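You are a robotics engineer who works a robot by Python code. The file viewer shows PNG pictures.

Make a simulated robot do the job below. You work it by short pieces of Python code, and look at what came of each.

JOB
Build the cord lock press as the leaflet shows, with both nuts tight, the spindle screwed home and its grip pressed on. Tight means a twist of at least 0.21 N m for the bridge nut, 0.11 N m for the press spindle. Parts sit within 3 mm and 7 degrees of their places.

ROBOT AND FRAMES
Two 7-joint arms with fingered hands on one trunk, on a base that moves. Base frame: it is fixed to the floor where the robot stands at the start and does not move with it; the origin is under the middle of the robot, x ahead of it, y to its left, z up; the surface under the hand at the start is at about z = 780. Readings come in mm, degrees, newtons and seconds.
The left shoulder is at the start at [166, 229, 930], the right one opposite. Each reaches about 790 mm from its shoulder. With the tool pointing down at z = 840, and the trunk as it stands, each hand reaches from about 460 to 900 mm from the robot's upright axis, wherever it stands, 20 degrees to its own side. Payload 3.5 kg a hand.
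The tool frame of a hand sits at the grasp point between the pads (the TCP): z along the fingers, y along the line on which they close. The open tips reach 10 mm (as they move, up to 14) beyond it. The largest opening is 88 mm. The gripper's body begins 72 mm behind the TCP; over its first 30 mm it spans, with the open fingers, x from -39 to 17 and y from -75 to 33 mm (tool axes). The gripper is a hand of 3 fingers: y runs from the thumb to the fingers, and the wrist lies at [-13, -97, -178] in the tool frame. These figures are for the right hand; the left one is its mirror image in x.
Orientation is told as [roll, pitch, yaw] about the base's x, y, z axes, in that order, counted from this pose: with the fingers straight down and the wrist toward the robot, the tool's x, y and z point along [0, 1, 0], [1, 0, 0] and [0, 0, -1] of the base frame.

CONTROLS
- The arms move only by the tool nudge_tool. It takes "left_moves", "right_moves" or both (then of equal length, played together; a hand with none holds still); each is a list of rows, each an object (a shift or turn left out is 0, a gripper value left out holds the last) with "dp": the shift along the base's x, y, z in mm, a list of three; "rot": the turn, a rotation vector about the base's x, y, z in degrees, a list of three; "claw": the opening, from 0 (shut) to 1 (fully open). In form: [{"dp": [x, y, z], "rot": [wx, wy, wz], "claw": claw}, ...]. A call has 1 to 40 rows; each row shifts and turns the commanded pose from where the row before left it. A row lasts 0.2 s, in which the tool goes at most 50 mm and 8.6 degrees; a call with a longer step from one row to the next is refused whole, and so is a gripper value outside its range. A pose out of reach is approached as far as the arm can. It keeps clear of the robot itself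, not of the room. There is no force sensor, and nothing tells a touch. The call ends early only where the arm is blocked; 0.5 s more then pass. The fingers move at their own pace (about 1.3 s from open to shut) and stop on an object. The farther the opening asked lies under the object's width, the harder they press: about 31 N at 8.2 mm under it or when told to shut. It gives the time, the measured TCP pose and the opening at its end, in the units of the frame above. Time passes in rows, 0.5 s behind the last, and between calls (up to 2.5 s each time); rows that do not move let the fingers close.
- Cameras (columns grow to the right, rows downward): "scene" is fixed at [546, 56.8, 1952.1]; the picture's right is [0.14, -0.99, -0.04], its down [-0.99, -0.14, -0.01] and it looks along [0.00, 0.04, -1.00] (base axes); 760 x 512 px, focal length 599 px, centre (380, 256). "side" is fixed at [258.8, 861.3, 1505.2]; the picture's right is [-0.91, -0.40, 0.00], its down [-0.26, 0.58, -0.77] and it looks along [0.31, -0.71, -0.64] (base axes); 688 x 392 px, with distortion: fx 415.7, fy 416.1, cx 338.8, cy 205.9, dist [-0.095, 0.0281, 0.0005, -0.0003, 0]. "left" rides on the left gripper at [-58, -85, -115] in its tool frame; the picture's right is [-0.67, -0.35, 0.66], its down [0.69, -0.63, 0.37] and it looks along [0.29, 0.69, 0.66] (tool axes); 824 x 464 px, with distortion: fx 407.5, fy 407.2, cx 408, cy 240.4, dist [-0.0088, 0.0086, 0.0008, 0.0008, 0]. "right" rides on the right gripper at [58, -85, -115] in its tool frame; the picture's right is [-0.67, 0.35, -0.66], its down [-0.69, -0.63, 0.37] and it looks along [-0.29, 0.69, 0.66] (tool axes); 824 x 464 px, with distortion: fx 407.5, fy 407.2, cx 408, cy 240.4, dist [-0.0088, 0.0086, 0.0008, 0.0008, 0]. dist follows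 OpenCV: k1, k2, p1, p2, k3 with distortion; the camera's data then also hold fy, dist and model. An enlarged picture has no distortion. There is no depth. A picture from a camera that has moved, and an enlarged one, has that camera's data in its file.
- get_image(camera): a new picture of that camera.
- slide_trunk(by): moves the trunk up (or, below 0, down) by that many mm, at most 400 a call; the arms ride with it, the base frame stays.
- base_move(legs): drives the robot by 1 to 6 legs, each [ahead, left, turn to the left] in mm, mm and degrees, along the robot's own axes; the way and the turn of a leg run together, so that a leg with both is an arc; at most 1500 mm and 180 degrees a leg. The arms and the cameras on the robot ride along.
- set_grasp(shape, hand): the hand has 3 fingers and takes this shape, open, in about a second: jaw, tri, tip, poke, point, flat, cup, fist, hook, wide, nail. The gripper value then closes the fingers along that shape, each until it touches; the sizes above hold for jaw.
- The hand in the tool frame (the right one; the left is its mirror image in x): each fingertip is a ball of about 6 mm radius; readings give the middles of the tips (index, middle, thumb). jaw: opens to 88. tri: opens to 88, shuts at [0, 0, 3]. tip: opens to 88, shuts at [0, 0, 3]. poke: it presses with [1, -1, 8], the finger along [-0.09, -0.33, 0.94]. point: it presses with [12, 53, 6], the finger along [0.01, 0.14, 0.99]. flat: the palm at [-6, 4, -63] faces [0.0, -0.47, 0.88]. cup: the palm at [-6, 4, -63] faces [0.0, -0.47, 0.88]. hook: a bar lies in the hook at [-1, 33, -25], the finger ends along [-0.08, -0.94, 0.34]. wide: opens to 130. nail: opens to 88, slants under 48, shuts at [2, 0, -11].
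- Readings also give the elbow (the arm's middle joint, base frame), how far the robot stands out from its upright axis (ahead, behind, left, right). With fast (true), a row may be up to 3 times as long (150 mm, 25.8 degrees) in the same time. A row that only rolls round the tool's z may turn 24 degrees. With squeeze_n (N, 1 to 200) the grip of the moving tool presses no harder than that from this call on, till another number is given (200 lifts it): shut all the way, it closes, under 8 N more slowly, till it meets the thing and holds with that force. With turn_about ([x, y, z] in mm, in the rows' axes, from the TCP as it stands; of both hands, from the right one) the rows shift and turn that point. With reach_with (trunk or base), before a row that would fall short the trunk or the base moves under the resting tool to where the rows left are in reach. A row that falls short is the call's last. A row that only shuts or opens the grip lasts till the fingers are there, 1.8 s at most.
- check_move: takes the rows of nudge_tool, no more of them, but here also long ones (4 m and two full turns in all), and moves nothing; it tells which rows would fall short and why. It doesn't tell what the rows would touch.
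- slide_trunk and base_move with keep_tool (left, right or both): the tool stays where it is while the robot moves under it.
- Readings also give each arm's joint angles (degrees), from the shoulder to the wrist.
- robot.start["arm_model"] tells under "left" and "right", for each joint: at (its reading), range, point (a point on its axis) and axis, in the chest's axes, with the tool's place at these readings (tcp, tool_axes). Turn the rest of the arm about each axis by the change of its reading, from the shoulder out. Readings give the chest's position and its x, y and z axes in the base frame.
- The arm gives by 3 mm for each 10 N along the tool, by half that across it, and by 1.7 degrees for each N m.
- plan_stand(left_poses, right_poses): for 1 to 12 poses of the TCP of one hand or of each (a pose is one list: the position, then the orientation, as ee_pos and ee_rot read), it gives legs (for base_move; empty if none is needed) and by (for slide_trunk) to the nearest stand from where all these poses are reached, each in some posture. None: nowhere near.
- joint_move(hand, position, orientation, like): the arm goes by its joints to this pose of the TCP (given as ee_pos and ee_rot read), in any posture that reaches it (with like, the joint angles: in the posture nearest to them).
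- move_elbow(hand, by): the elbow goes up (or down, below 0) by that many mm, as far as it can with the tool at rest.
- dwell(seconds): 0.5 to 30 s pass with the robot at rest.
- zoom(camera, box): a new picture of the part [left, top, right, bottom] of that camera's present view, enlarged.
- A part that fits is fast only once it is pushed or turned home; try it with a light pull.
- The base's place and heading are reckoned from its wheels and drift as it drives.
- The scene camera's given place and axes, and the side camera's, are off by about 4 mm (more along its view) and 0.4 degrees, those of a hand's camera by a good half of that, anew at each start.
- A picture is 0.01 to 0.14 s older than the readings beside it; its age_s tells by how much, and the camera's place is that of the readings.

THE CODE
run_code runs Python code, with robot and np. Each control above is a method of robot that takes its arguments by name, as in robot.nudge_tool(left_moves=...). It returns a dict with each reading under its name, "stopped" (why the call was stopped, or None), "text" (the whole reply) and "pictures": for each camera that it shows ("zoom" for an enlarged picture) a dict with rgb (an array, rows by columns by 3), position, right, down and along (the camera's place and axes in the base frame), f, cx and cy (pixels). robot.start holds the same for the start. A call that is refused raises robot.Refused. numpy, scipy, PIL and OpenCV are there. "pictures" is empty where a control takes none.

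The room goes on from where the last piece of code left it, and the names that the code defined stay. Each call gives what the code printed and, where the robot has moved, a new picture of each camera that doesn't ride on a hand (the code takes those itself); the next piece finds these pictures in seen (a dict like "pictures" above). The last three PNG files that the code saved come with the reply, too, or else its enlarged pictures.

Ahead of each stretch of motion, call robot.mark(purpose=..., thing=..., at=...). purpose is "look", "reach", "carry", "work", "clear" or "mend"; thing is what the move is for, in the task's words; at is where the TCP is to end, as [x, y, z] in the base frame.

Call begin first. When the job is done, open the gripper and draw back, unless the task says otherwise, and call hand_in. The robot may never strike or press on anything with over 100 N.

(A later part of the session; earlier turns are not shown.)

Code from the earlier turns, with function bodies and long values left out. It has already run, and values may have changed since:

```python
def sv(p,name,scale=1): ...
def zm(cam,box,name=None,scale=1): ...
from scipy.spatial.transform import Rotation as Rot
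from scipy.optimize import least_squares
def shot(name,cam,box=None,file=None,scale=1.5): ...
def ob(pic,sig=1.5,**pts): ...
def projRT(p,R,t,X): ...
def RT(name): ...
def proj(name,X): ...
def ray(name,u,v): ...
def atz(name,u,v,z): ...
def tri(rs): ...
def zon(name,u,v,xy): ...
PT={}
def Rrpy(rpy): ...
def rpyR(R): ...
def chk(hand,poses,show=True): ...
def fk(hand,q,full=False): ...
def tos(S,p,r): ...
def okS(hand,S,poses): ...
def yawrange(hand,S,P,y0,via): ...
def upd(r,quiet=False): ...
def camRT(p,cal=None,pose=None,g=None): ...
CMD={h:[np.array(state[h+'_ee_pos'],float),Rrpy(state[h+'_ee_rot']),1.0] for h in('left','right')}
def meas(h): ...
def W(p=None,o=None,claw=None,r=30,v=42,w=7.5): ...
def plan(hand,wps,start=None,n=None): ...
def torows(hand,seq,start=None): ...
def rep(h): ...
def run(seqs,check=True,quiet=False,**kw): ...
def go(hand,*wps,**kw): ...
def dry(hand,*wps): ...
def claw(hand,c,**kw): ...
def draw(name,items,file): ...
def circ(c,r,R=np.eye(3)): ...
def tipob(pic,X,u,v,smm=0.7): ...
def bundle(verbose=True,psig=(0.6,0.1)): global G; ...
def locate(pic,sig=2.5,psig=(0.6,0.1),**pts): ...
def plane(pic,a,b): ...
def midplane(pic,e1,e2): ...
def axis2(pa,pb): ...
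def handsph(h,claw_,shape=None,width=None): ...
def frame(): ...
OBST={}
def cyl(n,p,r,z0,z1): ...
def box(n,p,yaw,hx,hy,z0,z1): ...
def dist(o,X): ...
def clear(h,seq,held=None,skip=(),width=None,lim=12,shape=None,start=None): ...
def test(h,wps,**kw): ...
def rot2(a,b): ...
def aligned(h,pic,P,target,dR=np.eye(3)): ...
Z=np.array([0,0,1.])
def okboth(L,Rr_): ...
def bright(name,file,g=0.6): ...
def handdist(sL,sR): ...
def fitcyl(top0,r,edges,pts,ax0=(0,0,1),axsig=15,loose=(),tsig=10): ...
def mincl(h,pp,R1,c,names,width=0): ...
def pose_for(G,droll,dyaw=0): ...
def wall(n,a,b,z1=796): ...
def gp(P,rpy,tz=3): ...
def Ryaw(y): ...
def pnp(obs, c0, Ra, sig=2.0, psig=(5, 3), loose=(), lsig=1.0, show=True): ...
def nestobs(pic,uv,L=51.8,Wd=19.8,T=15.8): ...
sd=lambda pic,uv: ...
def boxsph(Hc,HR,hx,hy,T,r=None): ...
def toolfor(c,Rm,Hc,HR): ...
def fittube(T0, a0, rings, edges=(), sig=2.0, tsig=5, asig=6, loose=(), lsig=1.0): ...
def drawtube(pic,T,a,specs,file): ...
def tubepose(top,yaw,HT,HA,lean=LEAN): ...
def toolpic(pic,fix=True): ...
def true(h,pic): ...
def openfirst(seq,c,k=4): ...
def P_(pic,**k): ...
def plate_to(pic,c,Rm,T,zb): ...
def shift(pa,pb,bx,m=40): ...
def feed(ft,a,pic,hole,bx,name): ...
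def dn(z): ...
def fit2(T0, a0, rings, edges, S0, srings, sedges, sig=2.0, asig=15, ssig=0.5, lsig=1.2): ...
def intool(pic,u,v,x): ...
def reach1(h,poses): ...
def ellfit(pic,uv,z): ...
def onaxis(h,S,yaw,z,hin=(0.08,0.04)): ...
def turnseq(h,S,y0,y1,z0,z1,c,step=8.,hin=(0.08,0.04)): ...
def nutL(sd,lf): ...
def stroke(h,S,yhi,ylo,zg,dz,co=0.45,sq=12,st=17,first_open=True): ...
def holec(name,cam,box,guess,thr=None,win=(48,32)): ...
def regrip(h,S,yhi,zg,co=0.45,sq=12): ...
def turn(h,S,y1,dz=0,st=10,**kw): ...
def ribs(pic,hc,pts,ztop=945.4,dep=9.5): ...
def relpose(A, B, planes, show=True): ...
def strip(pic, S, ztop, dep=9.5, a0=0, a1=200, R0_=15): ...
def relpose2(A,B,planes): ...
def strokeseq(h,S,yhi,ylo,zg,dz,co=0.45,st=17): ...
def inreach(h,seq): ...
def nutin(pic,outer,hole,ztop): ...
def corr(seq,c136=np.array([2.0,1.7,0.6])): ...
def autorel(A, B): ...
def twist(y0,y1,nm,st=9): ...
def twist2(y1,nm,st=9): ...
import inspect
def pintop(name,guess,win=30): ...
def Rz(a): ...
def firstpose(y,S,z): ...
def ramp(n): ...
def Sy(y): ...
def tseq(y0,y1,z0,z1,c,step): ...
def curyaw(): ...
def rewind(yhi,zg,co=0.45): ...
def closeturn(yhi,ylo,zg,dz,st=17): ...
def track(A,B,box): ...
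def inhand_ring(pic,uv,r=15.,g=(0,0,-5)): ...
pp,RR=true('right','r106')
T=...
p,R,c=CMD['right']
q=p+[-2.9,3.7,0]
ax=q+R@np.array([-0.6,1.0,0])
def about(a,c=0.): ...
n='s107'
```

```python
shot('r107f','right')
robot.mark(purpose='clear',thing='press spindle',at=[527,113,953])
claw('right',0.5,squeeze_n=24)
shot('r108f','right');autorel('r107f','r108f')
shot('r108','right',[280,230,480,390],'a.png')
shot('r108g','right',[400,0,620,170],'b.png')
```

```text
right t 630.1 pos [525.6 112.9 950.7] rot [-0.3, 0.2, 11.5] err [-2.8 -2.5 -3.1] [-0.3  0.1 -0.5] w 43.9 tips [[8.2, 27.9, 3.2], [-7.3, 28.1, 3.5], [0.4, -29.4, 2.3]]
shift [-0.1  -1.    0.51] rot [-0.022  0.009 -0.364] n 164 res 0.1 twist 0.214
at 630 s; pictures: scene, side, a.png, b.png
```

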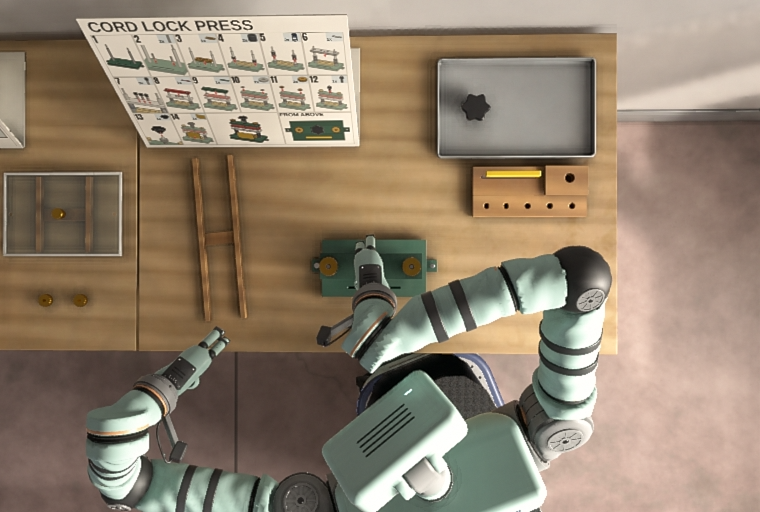

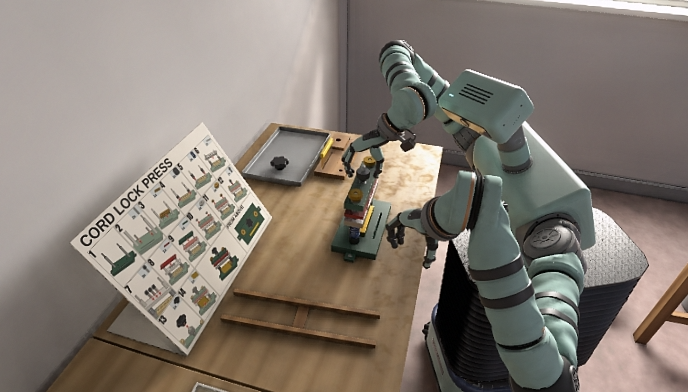

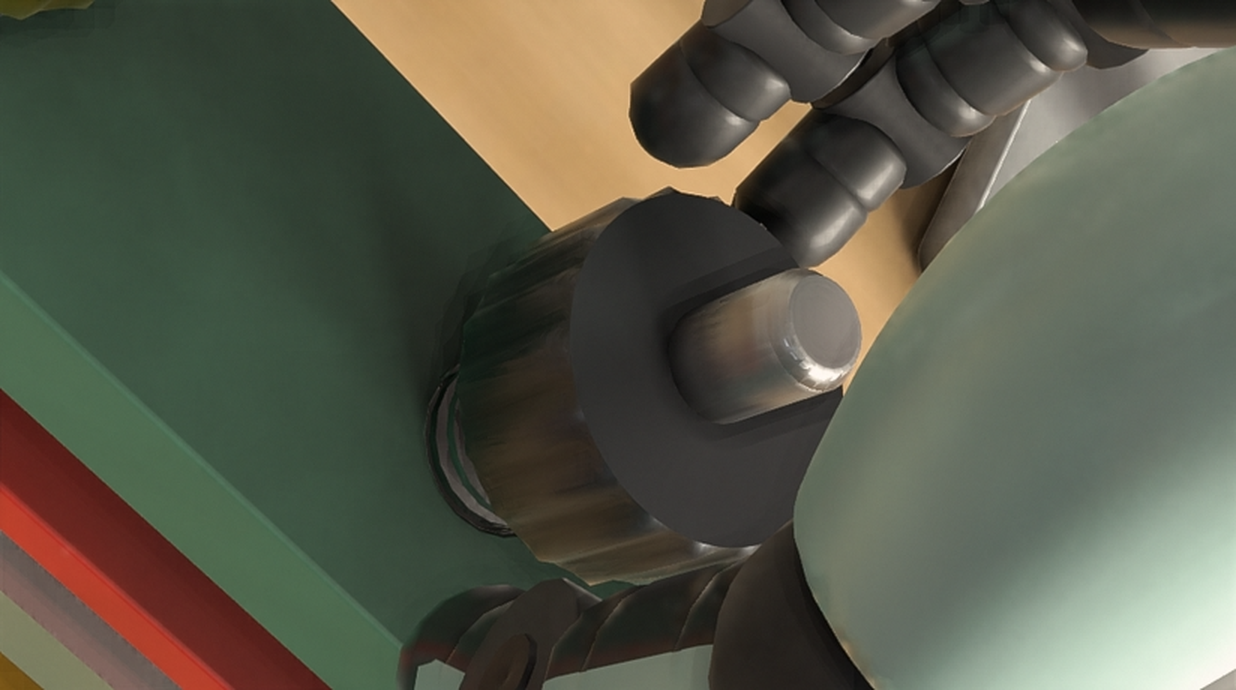

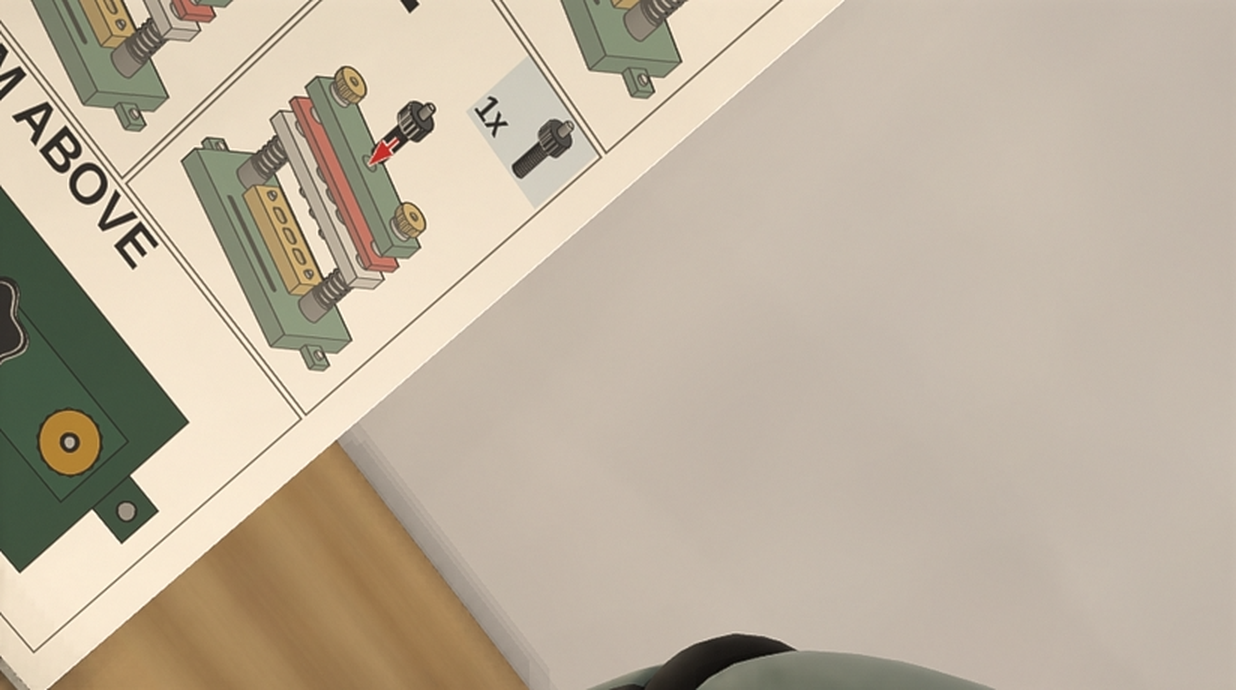

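```python
shot('r109l','right',[310,40,470,160],'a.png')
shot('sc109g','scene',[452,88,500,126],'b.png')
shot('sd109g','side',[258,142,306,180],'c.png')
```

```text
at 630 s; pictures: a.png, b.png, c.png
```

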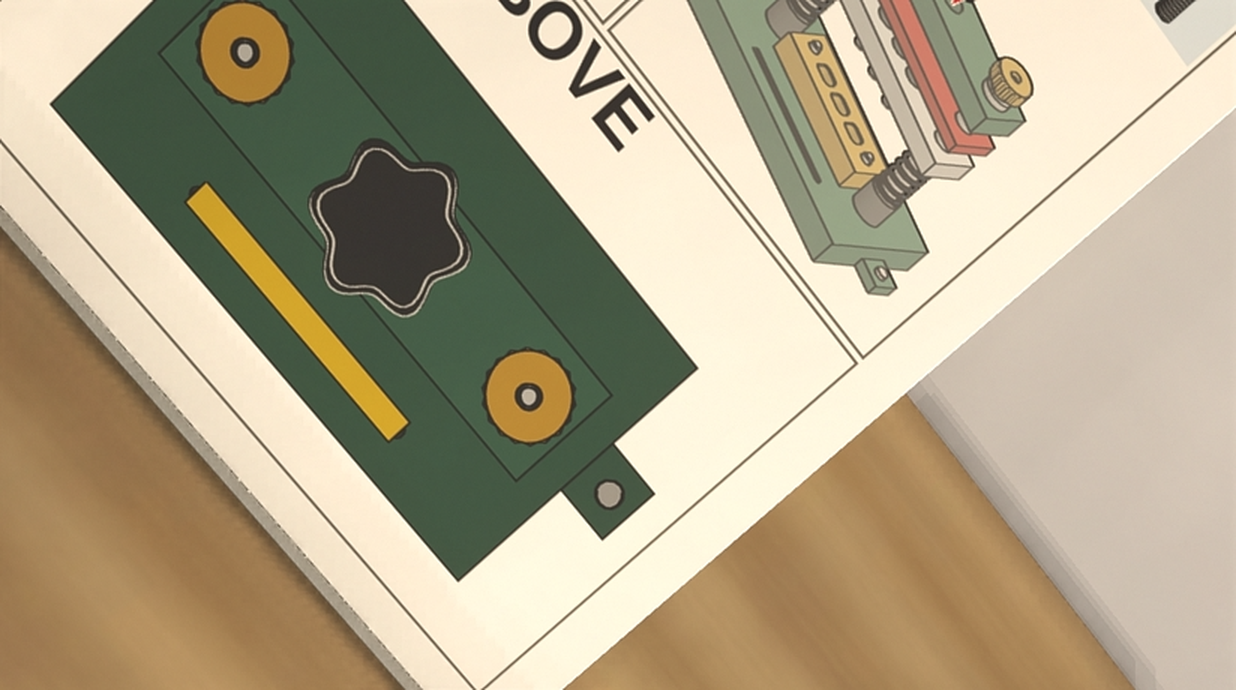

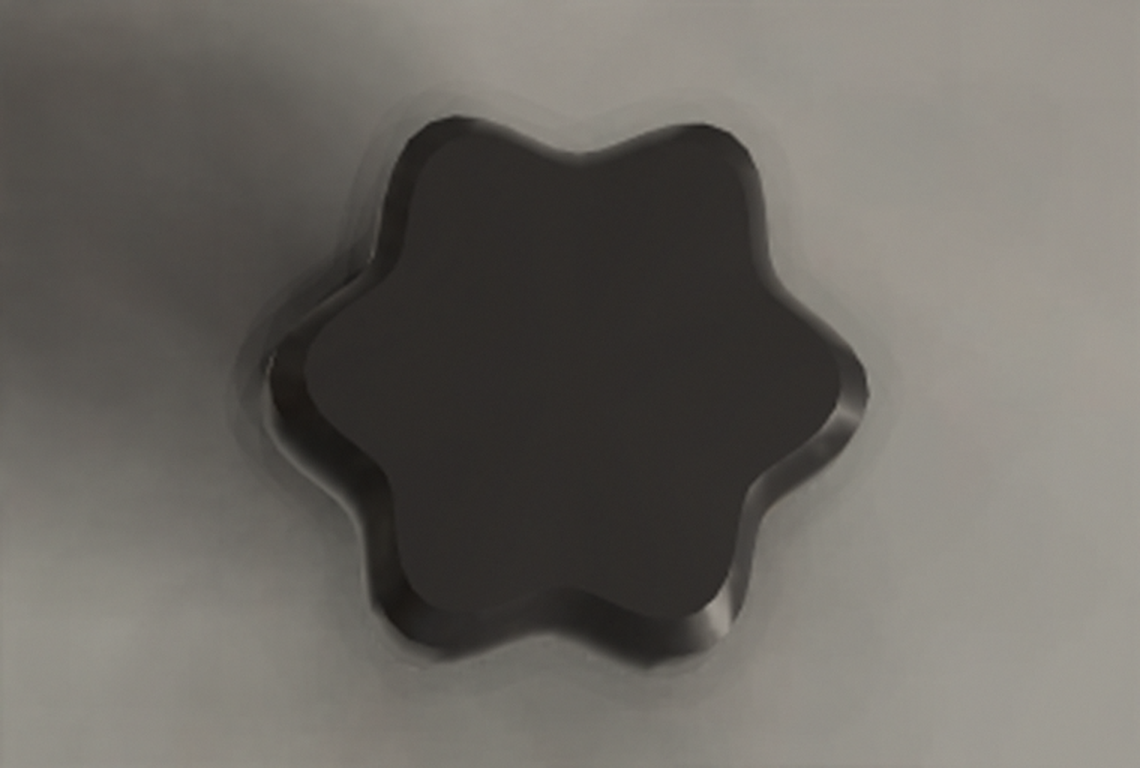

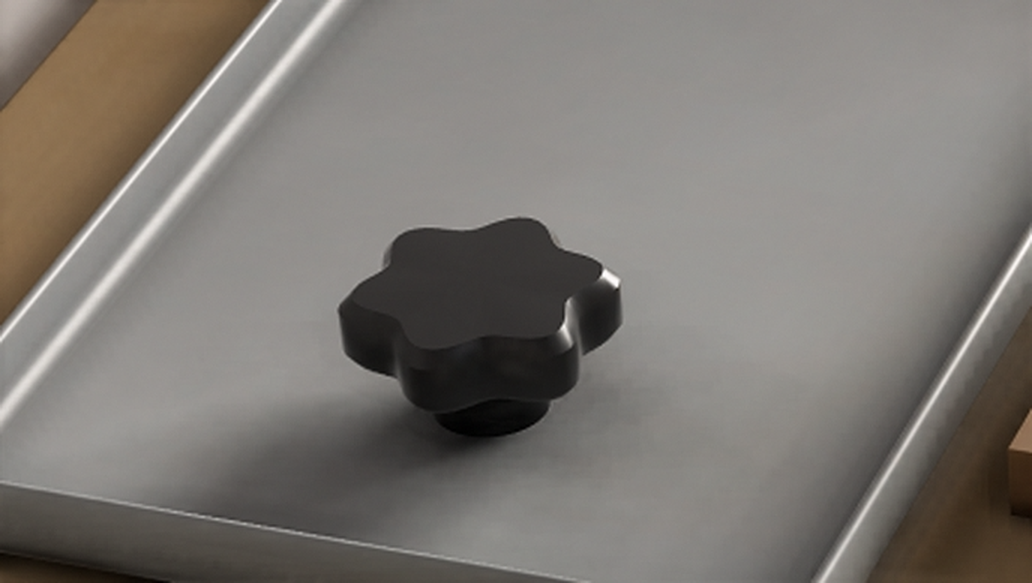

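```python
def tri2(obs):
    A=np.zeros((3,3));b=np.zeros(3)
    for n,u,v in obs:
        o,d=ray(n,u,v);d=d/np.linalg.norm(d);M=np.eye(3)-np.outer(d,d);A+=M;b+=M@o
    X=np.linalg.solve(A,b);print(X.round(2),[(proj(n,X)[0]-[u,v]).round(1) for n,u,v in obs]);return X
Gt=tri2([('sc109g',573,378.5),('sd109g',476.5,284)])
a=atz('sc109g',305,372,Gt[2]);b=atz('sc109g',841,385,Gt[2]);print(np.linalg.norm(a-b),np.degrees(np.arctan2(*(a-b)[1::-1])))
a=atz('sc109g',578,168,Gt[2]);b=atz('sc109g',568,589,Gt[2]);print(np.linalg.norm(a-b),np.degrees(np.arctan2(*(a-b)[1::-1])))
a=atz('sc109g',448,135,Gt[2]);b=atz('sc109g',697,617,Gt[2]);print(np.linalg.norm(a-b),np.degrees(np.arctan2(*(a-b)[1::-1])))
draw('sd109g',[(circ(np.r_[Gt[:2],783],11),(255,0,0)),(circ(Gt-[0,0,2.5],28),(0,255,0)),(circ(Gt-[0,0,16],28),(0,255,255))],'a.png')
print(PT['grip'])
```

```text
[852.08 -38.36 811.37] [array([-1. , -3.6]), array([1.7, 0.3])]
49.96076783568655 96.11153760791788
39.50163365490257 6.678309423925844
51.01198498217677 35.07698161453564
[852.63423951 -38.444341   811.48305996]
at 630 s; pictures: a.png
```

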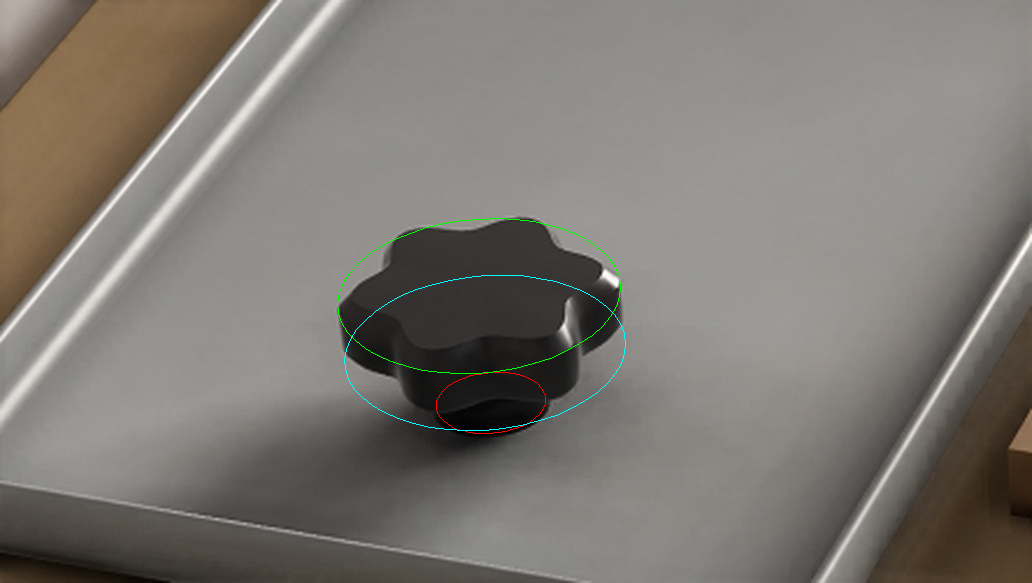

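```python
cyl('pin',(526.7,110.75),5,956,970)
p,R,c=CMD['right']
wps=[W(p+[0,0,42],None,0.55,r=18),W([690,40,985],[0,0,8],0.72,r=80),W([853.5,-36.5,885],[0,0,6.3],0.74,r=35),W([853.5,-36.5,830],v=25)]
seq=test('right',wps,lim=25)
robot.mark(purpose='reach',thing='grip',at=[852,-38,807])
run({'right':seq},squeeze_n=24)
shot('r110','right',[250,200,500,400],'a.png');shot('sd110','side',[250,125,316,180],'b.png');shot('r110f','right',None,'c.png')
```

```text
rows 14 near: {'bridge': (23.5, 'thumb', 0), 'spindle': (4.9, 'thumb', 0), 'pin': (13.1, 'thumb', 1), 'grip': (11.9, 'thumb', 13)}
every row is in reach
right t 633.5 pos [850.4 -40.  827.4] rot [0.0, 0.2, 5.6] err [-3.1 -3.5 -2.6] [-0.   0.2 -0.7] w 63.0 tips [[8.1, 39.0, 2.8], [-6.2, 37.1, 3.2], [-0.2, -38.8, 2.0]]
at 634 s; pictures: scene, side, a.png, b.png, c.png
```

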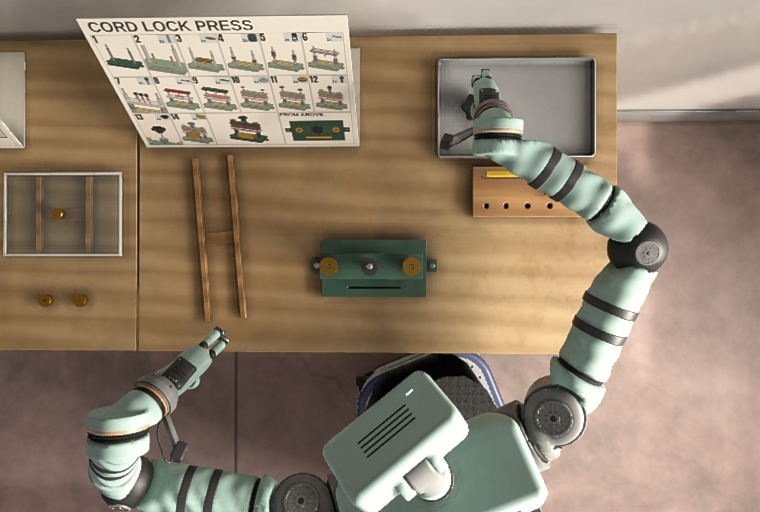

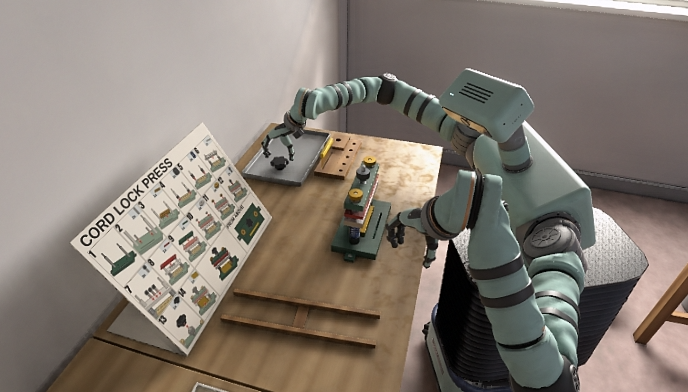

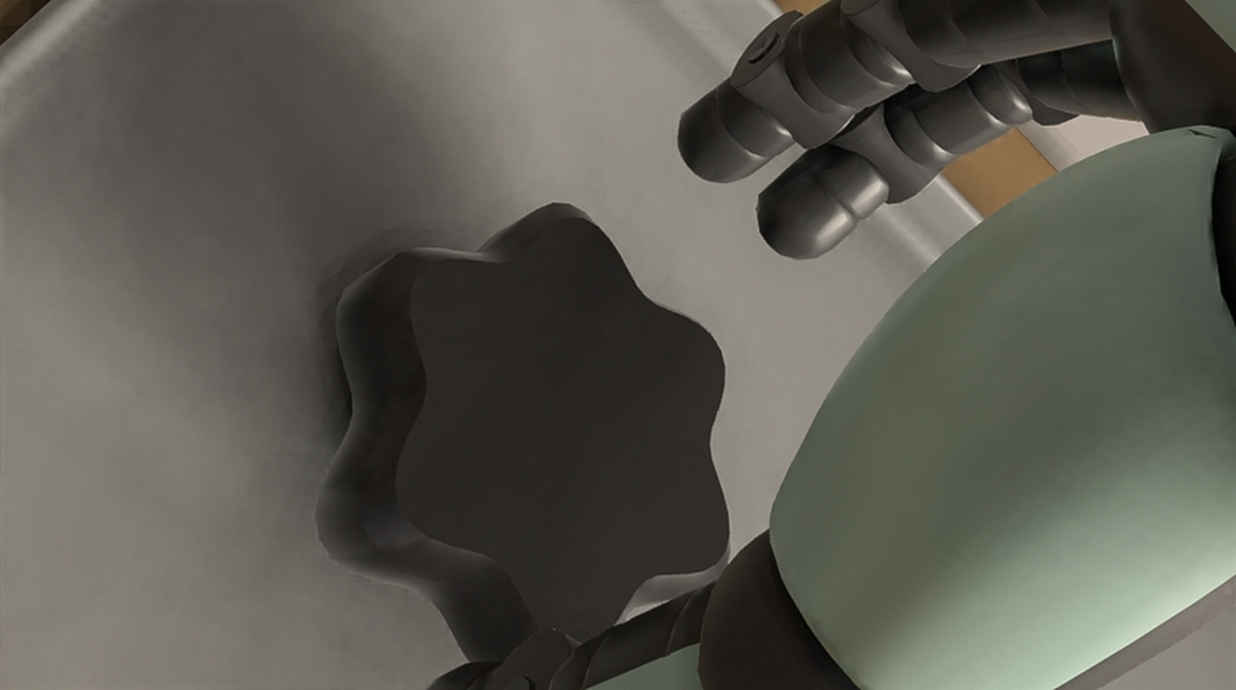

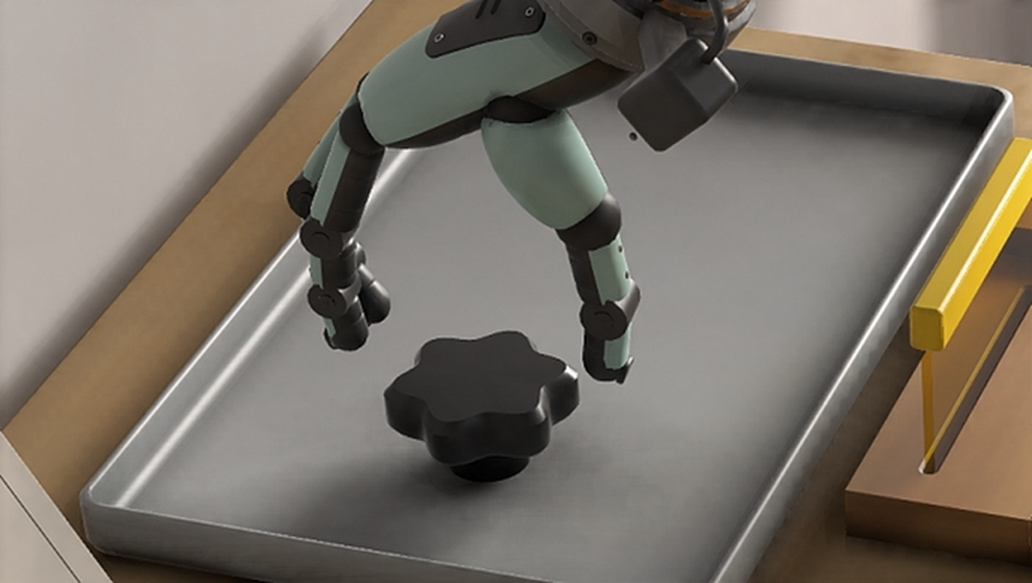

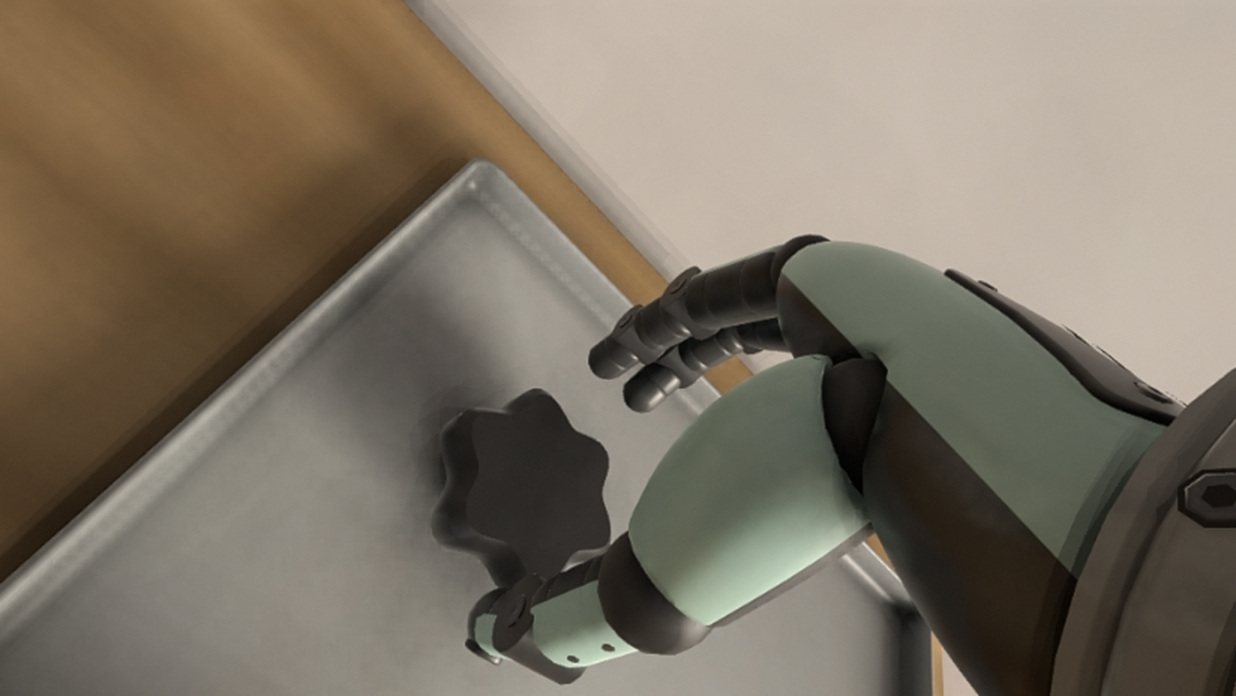

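```python
def starr(th,r0=22.55,a=2.65,b=0.): return r0+a*np.cos(6*th)+b*np.cos(12*th)
def starpts(c,Rm,dz=0,grow=0,par=(22.55,2.65,0.)):
    th=np.linspace(0,2*np.pi,361);r=starr(th,*par)+grow
    return c+np.c_[r*np.cos(th),r*np.sin(th),0*th+dz]@Rm.T
def fitstar(obs,c0,R_,psig=(5,3),yawsig=10,free=False,par=(22.55,2.65,0.),loose=()):
    loose=list(loose)
    def un(x): return c0+x[:3],Rot.from_rotvec(np.radians(x[3:6])).as_matrix()@R_,np.array(par)+(x[6:9] if free else 0)
    def f(x):
        c,Rm,pa=un(x);res=[]
        for pic,uv in obs:
            off=x[9+3*loose.index(pic):12+3*loose.index(pic)] if pic in loose else 0
            for u,v in uv:
                o,d=ray(pic,u,v);n=Rm[:,2];X=Rm.T@(o+((c+off-o)@n)/(d@n)*d-c-off)
                res.append((np.hypot(X[0],X[1])-starr(np.arctan2(X[1],X[0]),*pa))/0.25)
        return np.r_[res,x[:3]/psig[0],x[3:5]/psig[1],x[5]/yawsig,x[6:9]/1.,x[9:]/1.5]
    s=least_squares(f,np.zeros(9+3*len(loose)));c,Rm,pa=un(s.x);sd=np.sqrt(np.diag(np.linalg.inv(s.jac.T@s.jac)))
    print('c',c.round(2),'rpy',Rot.from_matrix(Rm).as_euler('xyz',degrees=True).round(2),'par',np.round(pa,2),'sd',sd[:6].round(2),'rms',(0.25*np.sqrt(np.mean(s.fun[:-9-3*len(loose)]**2))).round(2),'off',s.x[9:].round(2));return c,Rm,pa
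U110=[(412,290),(416,345),(426,385),(412,430),(398,480),(410,522),(450,545),(490,558),(513,580),(430,265),(470,262),(500,263),(530,240),(570,218),(605,232),(625,270),(645,298),(690,320),(720,350),(724,385),(710,440),(720,485),(729,535),(715,568),(680,575),(645,582)]
USC=[(305,372),(320,335),(385,280),(405,230),(420,170),(460,138),(520,150),(578,168),(640,153),(700,138),(742,165),(752,225),(768,290),(820,340),(841,385),(815,428),(750,482),(735,530),(725,585),(680,617),(620,604),(568,589),(520,600),(460,612),(410,585),(397,525),(383,465),(330,420)]
cg,Rg,SPAR=fitstar([('sc109g',USC),('r110',U110)],Gt,Rz(96.2),psig=(0.7,0.1),free=True,loose=['r110'])
c2,R2,_=fitstar([('r110',U110)],Gt,Rz(96.2),psig=(5,0.2),par=SPAR)
pp,RR=true('right','r110');print(pp,'rel',c2-pp,'inhand',RR.T@(c2-pp),'yaw',np.degrees(np.arctan2(RR[1,1],RR[0,1])))
draw('r110',[(starpts(c2,R2,par=SPAR),(255,0,0))],'a.png')
```

```text
c [851.9  -38.47 811.47] rpy [ 0.02  0.01 95.91] par [22.26  2.74  0.06] sd [0.18 0.08 0.63 0.1  0.1  0.17] rms 0.25 off [-0.53  0.24  0.44]
c [851.29 -38.18 812.04] rpy [ 0.11 -0.02 95.98] par [22.26  2.74  0.06] sd [0.24 0.13 0.34 0.18 0.18 0.26] rms 0.21 off []
[849.18407233 -39.99205556 827.38072398] rel [  2.10573754   1.80735094 -15.34053508] inhand [ 1.60937436  2.32249671 15.33129439] yaw 5.595299329342475
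at 634 s; pictures: a.png
```

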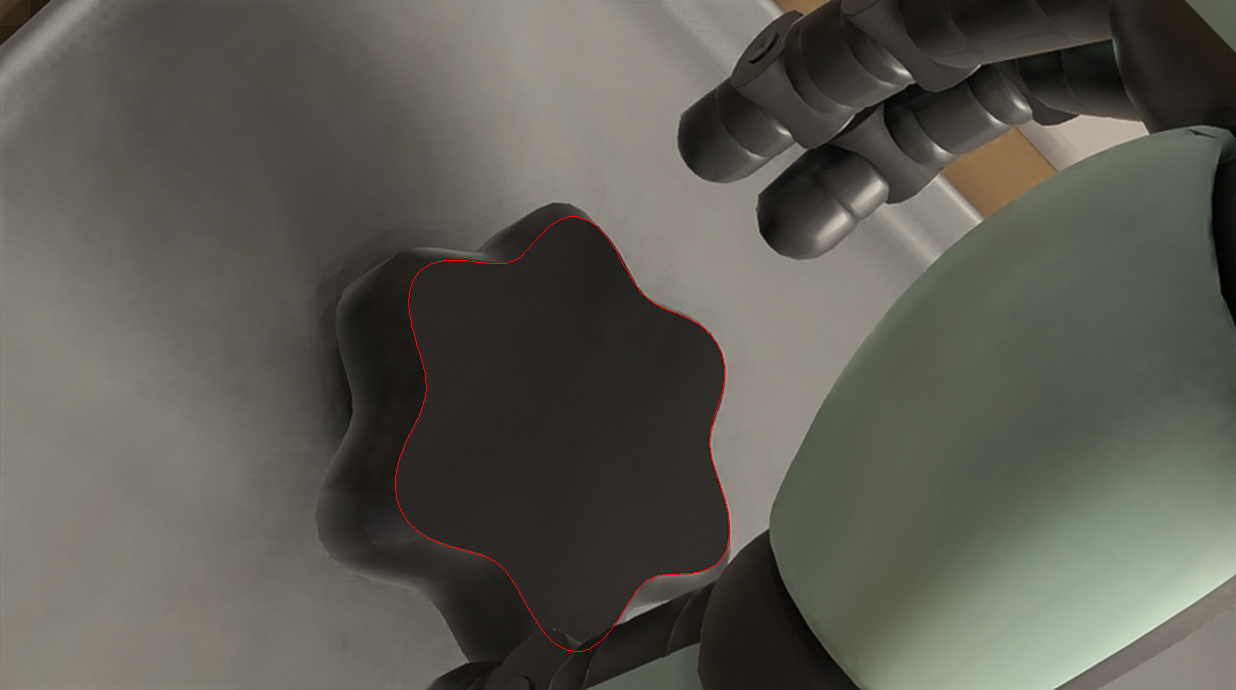

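```python
p,R,c=CMD['right'];q=p+[1.9,1.8,-20.3];Rq=Rz(0.4)@R
seq=plan('right',[W(q+[0,0,8],Rq,0.72,r=4,v=10),W(q,None,0.70,v=7)])
run({'right':seq+[(q,Rq,0.)]},squeeze_n=22)
shot('r111','right',[270,200,520,400],'a.png');shot('sd111','side',[250,125,316,180],'b.png')
```

```text
right t 636.6 pos [852.8 -36.2 807.7] rot [0.0, 0.4, 6.0] err [-2.6 -1.5 -2. ] [-0.   0.4 -0.7] w 42.0 tips [[7.4, 30.2, 3.3], [-6.7, 28.8, 3.2], [0.5, -29.8, 2.8]]
at 637 s; pictures: scene, side, a.png, b.png
```

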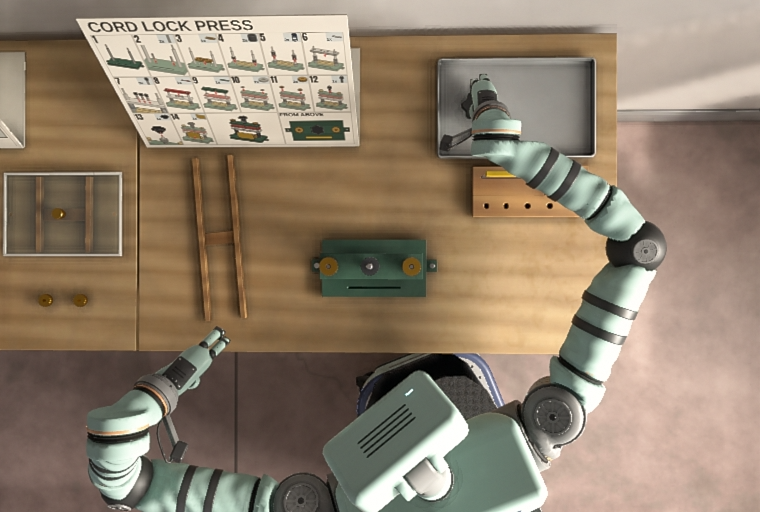

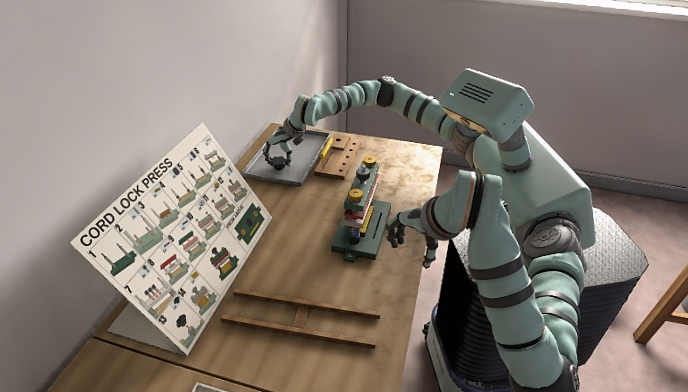

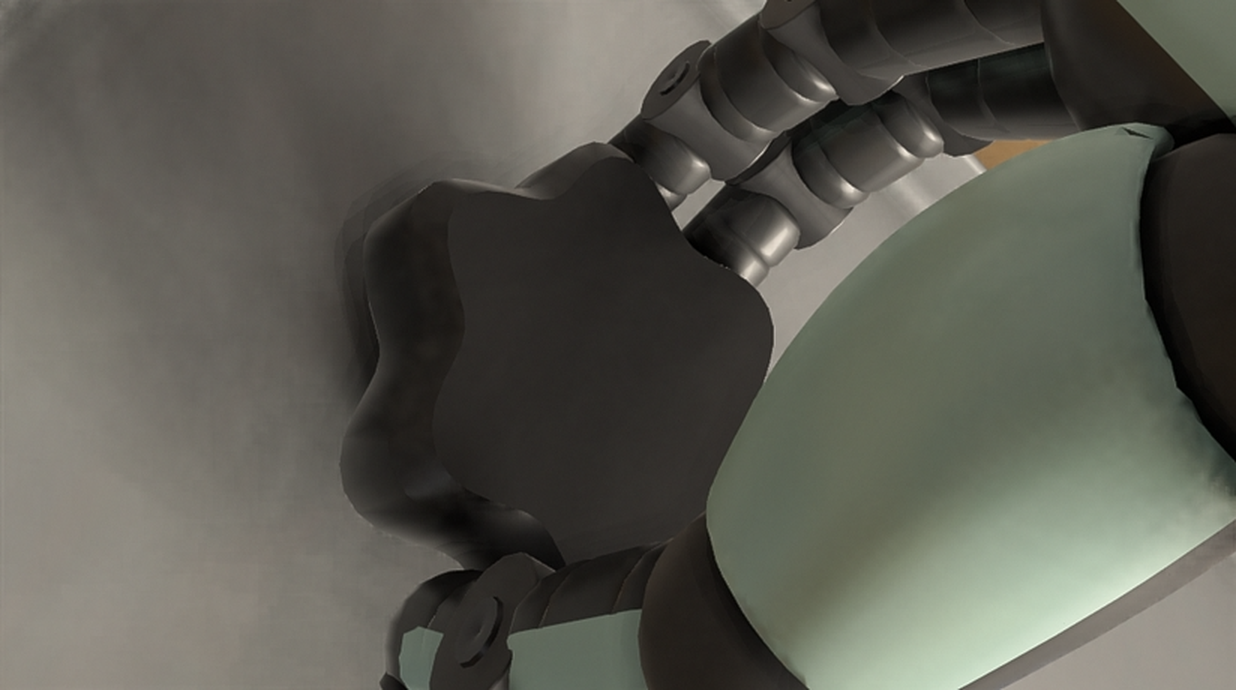

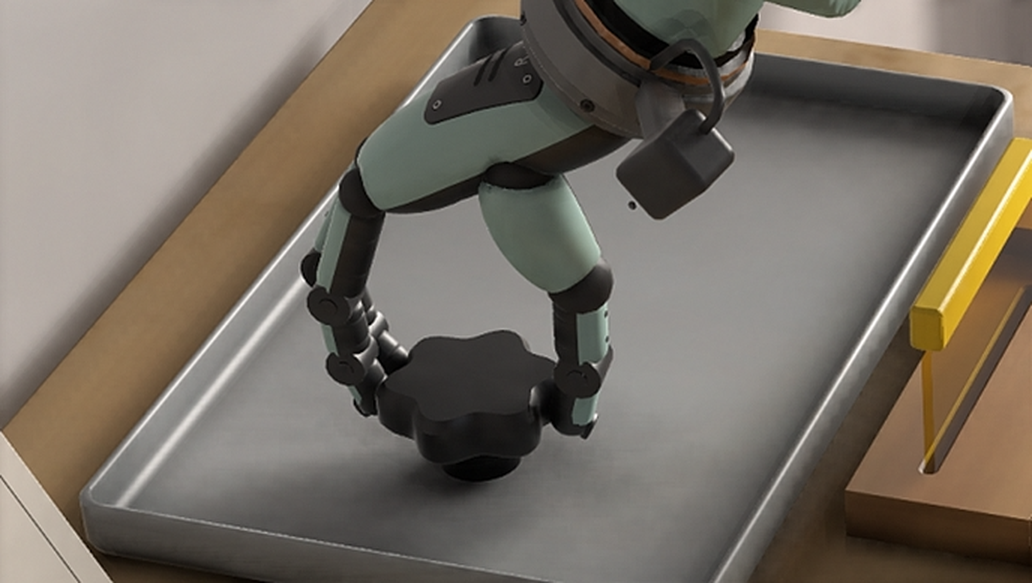

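```python
p,R,c=CMD['right'];Rt=Rz(32)@R
wps=[W(p+[0,0,50],r=25,v=25),W([700,45,1010],Rz(18)@R,r=90),W([529.5,113,1030],Rt,r=25),W([529.5,113,1011],v=15)]
seq=test('right',wps,lim=25,held=[((0,0,2),28),((0,0,14),14)],skip=('grip',))
robot.mark(purpose='carry',thing='grip',at=[527,111,980])
run({'right':seq},squeeze_n=22)
shot('r112','right',[250,210,500,410],'a.png');shot('sd112','side',[338,136,394,192],'b.png');shot('r112f','right',None,'c.png')
```

```text
rows 15 near: {'table': (3.2, 'held', 0), 'pin': (11.0, 'held', 14), 'spindle': (24.6, 'held', 14)}
every row is in reach
right t 640.7 pos [ 526.6  110.4 1008.1] rot [-0.1, 0.0, 38.3] err [-2.9 -2.6 -2.9] [-0.1 -0.1 -0.4] w 41.4 tips [[7.4, 30.2, 3.3], [-6.7, 28.8, 3.2], [0.5, -29.8, 2.8]]
at 641 s; pictures: scene, side, a.png, b.png, c.png
```

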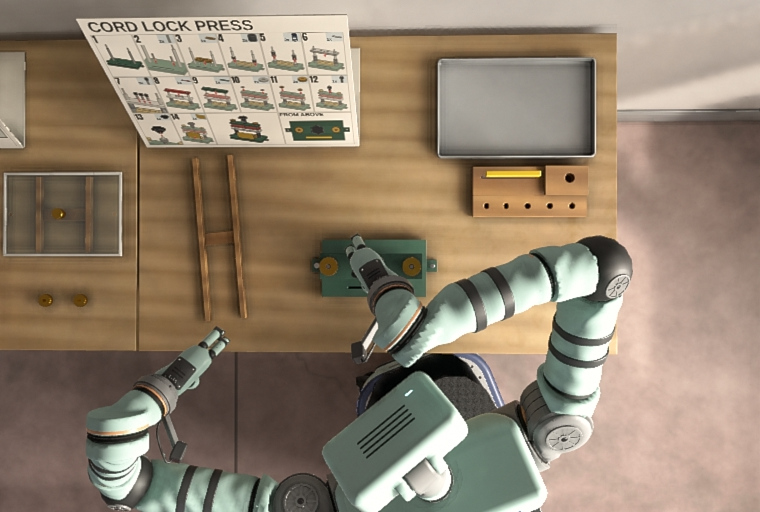

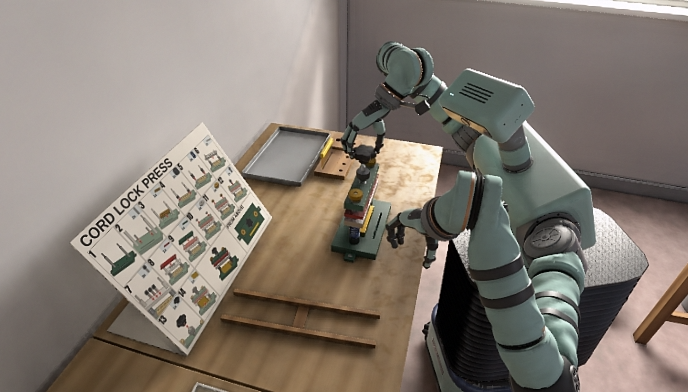

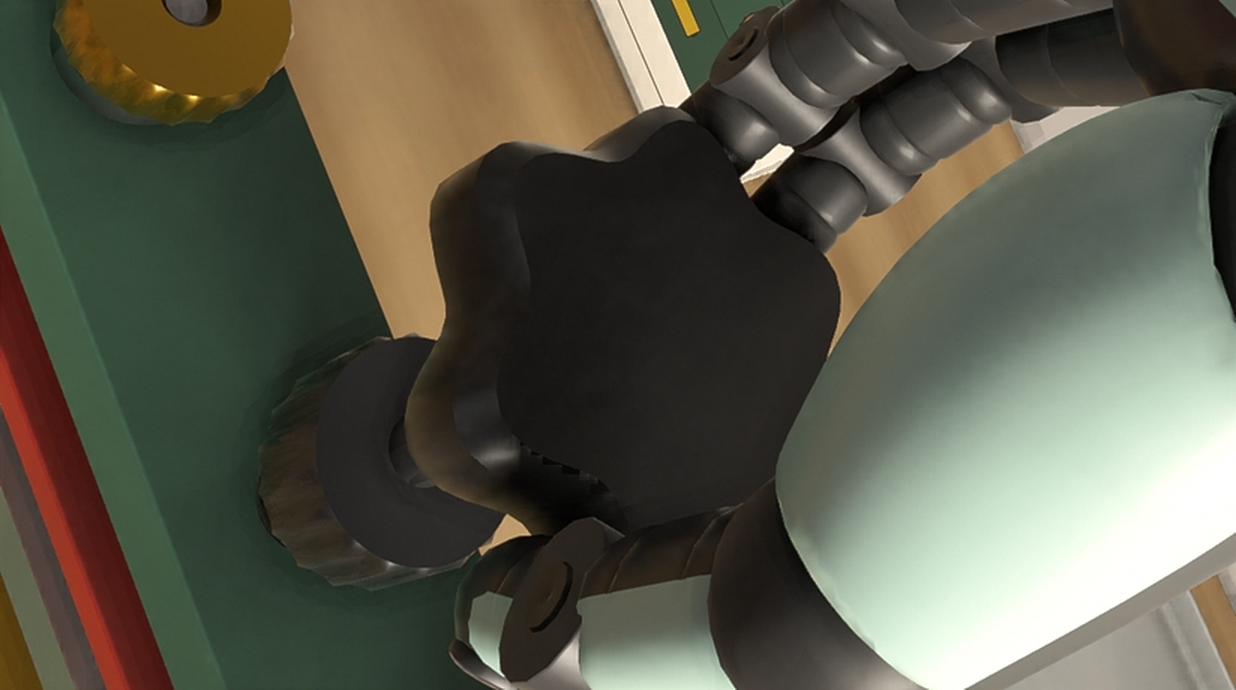

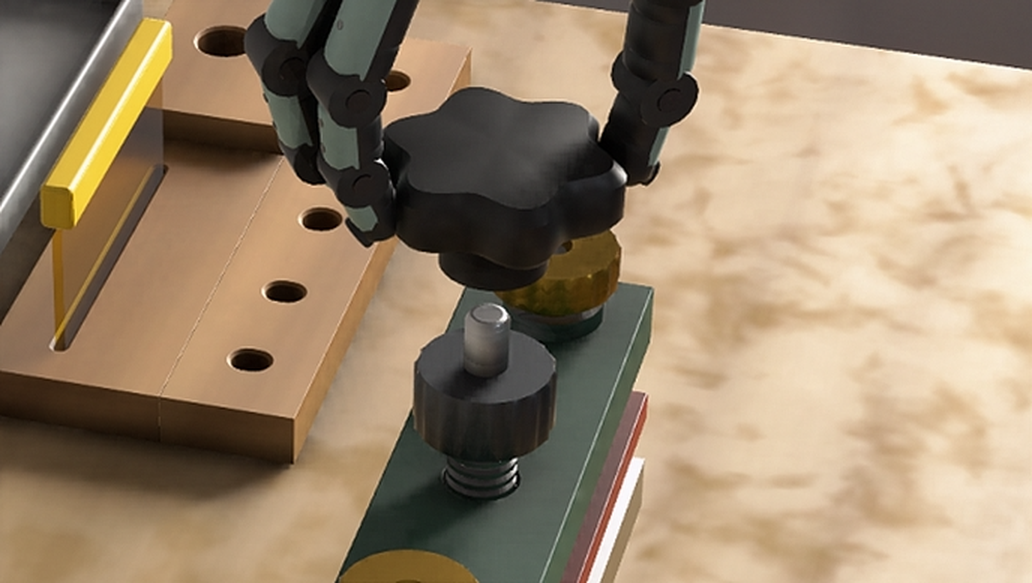

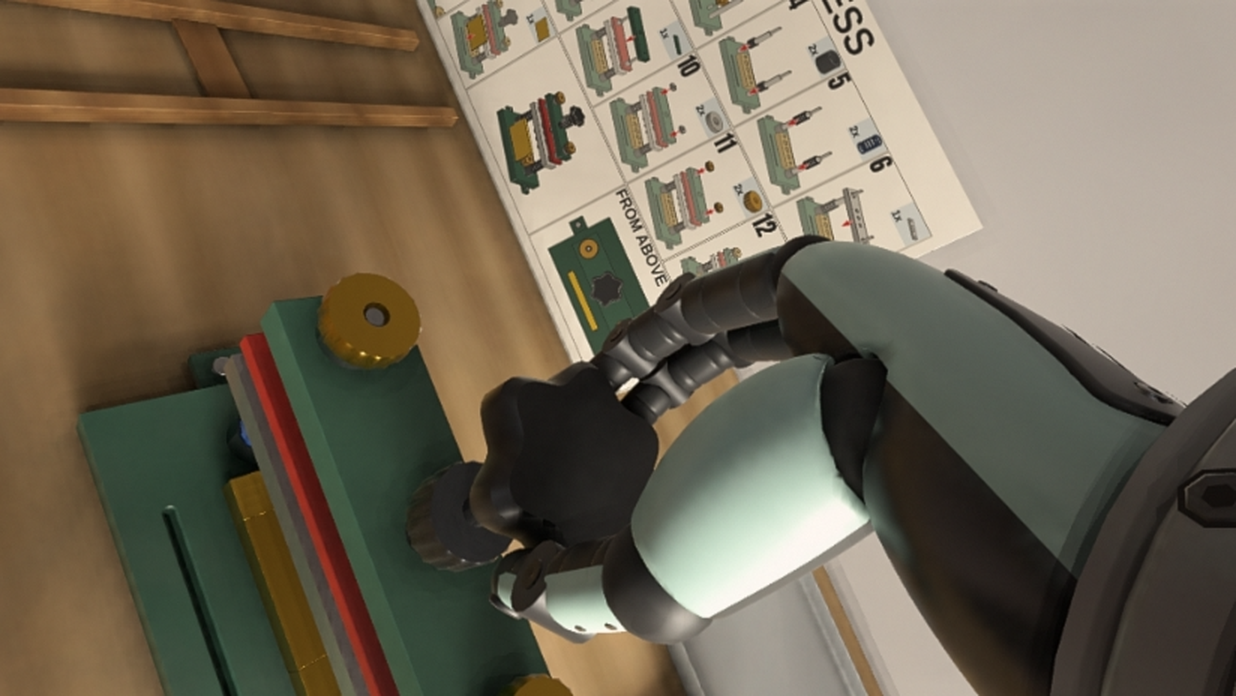

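```python
def ringres(pic,c,n,r,uv,off=0):
    out=[]
    for u,v in uv:
        o,d=ray(pic,u,v);out.append(np.linalg.norm(o+((c+off-o)@n)/(d@n)*d-c-off)-r)
    return out
def starres(pic,c,Rm,uv,off=0,dz=0,grow=0):
    out=[];n=Rm[:,2];cc=c+off+dz*n
    for u,v in uv:
        o,d=ray(pic,u,v);X=Rm.T@(o+((cc-o)@n)/(d@n)*d-cc);out.append(np.hypot(X[0],X[1])-grow-starr(np.arctan2(X[1],X[0]),*SPAR))
    return out
def edgeres(pic,c,a,r,uv,off=0):
    out=[]
    for u,v in uv:
        t,d=ray(pic,u,v);n=np.cross(d,a);n/=np.linalg.norm(n);out.append(abs((c+off-t)@n)-r)
    return out
UR=[(516,200),(521,170),(548,153),(585,158),(615,163),(640,145),(680,121),(712,135),(735,172),(755,207),(800,235),(830,262),(840,300),(833,345),(524,250),(529,300),(513,335),(499,385),(510,425),(540,452),(585,472),(610,490)]
US=[(392,128),(415,116),(445,104),(470,88),(500,93),(525,101),(560,103),(585,115),(582,140),(596,165),(585,179),(558,188),(540,205),(515,208),(480,195),(440,192),(412,182),(408,155)]
HR=[(316,440),(322,395),(345,356),(385,338),(420,337),(325,490),(355,540),(400,564),(445,564),(480,546)]
HS=[(417,372),(430,391),(460,403),(490,405),(525,398),(548,383),(553,365),(540,345),(435,340)]
def jf(x,full=False):
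    c=np.array([526.6,110.4,1013])+x[:3];Rm=Rot.from_rotvec(np.radians(x[3:6])).as_matrix()@Rz(128);S=np.array([526.7,110.75,956.6])+x[6:9];off=x[9:12];n=Rm[:,2]
    r=[np.array(starres('r112',c,Rm,UR,off))/.25,np.array(starres('sd112',c,Rm,US))/.6,np.array(ringres('r112',S,Z,15,HR,off))/.2,np.array(ringres('sd112',S,Z,15,HS))/.4,
       np.array(edgeres('sd112',c,n,11.5+x[12],[(439,258),(549,262)]))/.25,np.array(ringres('sd112',c-(28.7+x[13])*n,n,11.5+x[12],[(448,276),(470,287),(492,290),(520,286),(540,276)]))/.4,
       np.array(edgeres('sd112',S,Z,5+x[14],[(464.5,340),(510.5,340)]))/.15,(proj('sd112',S+[0,0,13+x[15]])[0]-[488,314])/1.2,x[3:6]/4,x[6:9]/0.7,off/1.5,[x[12]/.5,x[13]/.6,x[14]/.3,x[15]/1]]
    if full: return c,Rm,S,off,r
    return np.concatenate(r)
s=least_squares(jf,np.zeros(16));c,Rm,S,off,r=jf(s.x,True)
hb=c-(28.7+s.x[13])*Rm[:,2];print('c',c.round(2),'rpy',Rot.from_matrix(Rm).as_euler('xyz',degrees=True).round(2),'n',Rm[:,2].round(4),'S',S.round(2),'off',off.round(2),s.x[12:].round(2))
print('hub-pin',(hb-S-[0,0,13+s.x[15]]).round(2),'top-S',(c-S).round(2));[print(np.round(q,1)) for q in r[:8]]
C=np.linalg.inv(s.jac.T@s.jac);print('sd',np.sqrt(np.diag(C))[:9].round(2))
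pp,RR=true('right','r112');print('inhand',RR.T@(c+off-pp),RR.T@Rm[:,2])
draw('r112',[(starpts(c+off,Rm,par=SPAR),(255,0,0)),(circ(S+off,15),(0,255,0)),(circ(S+off,5),(0,255,0))],'a.png')
draw('sd112',[(starpts(c,Rm,par=SPAR),(255,0,0)),(circ(S,15),(0,255,0)),(circ(hb,11.5+s.x[12],Rm),(0,255,255))],'b.png')
```

```text
c [ 525.9   111.48 1013.87] rpy [ -0.21   0.04 126.05] n [-0.0034 -0.0017  1.    ] S [526.9  110.97 956.57] off [-0.46  0.27  0.3 ] [ 0.41 -0.13  0.07  0.85]
hub-pin [-0.9   0.56 14.87] top-S [-1.    0.51 57.3 ]
[-0.3 -0.1  0.2 -0.3 -0.4  1.2 -0.7 -0.2 -0.8 -0.5  0.8  0.3 -0.4  1.6  1.   0.6  0.9 -0.1 -0.8 -0.6  0.4  0.6]
[-1.9  0.3 -0.5 -0.3  0.4  0.7 -1.  -1.4 -2.5 -5.9  0.5 -0.2 -0.6 -0.3 -0.1 -1.6 -1.5  0.2]
[-1.8  0.9  3.2  0.4 -1.  -2.2  0.   0.3  1.1  1.6]
[ 1.2  2.3  1.3 -0.1 -0.7  0.   0.1  0.2  0. ]
[-0.3  0.9]
[ 0.3  0.5  0.1 -0.8 -0.5]
[-1.1  1.2]
[-0.1  0.3]
sd [0.21 0.5  0.34 0.26 0.21 0.28 0.19 0.49 0.37]
inhand [ 2.19390731  2.27730489 -5.45559863] [-0.00326511 -0.00726954 -0.99996825]
at 641 s; pictures: a.png, b.png
```

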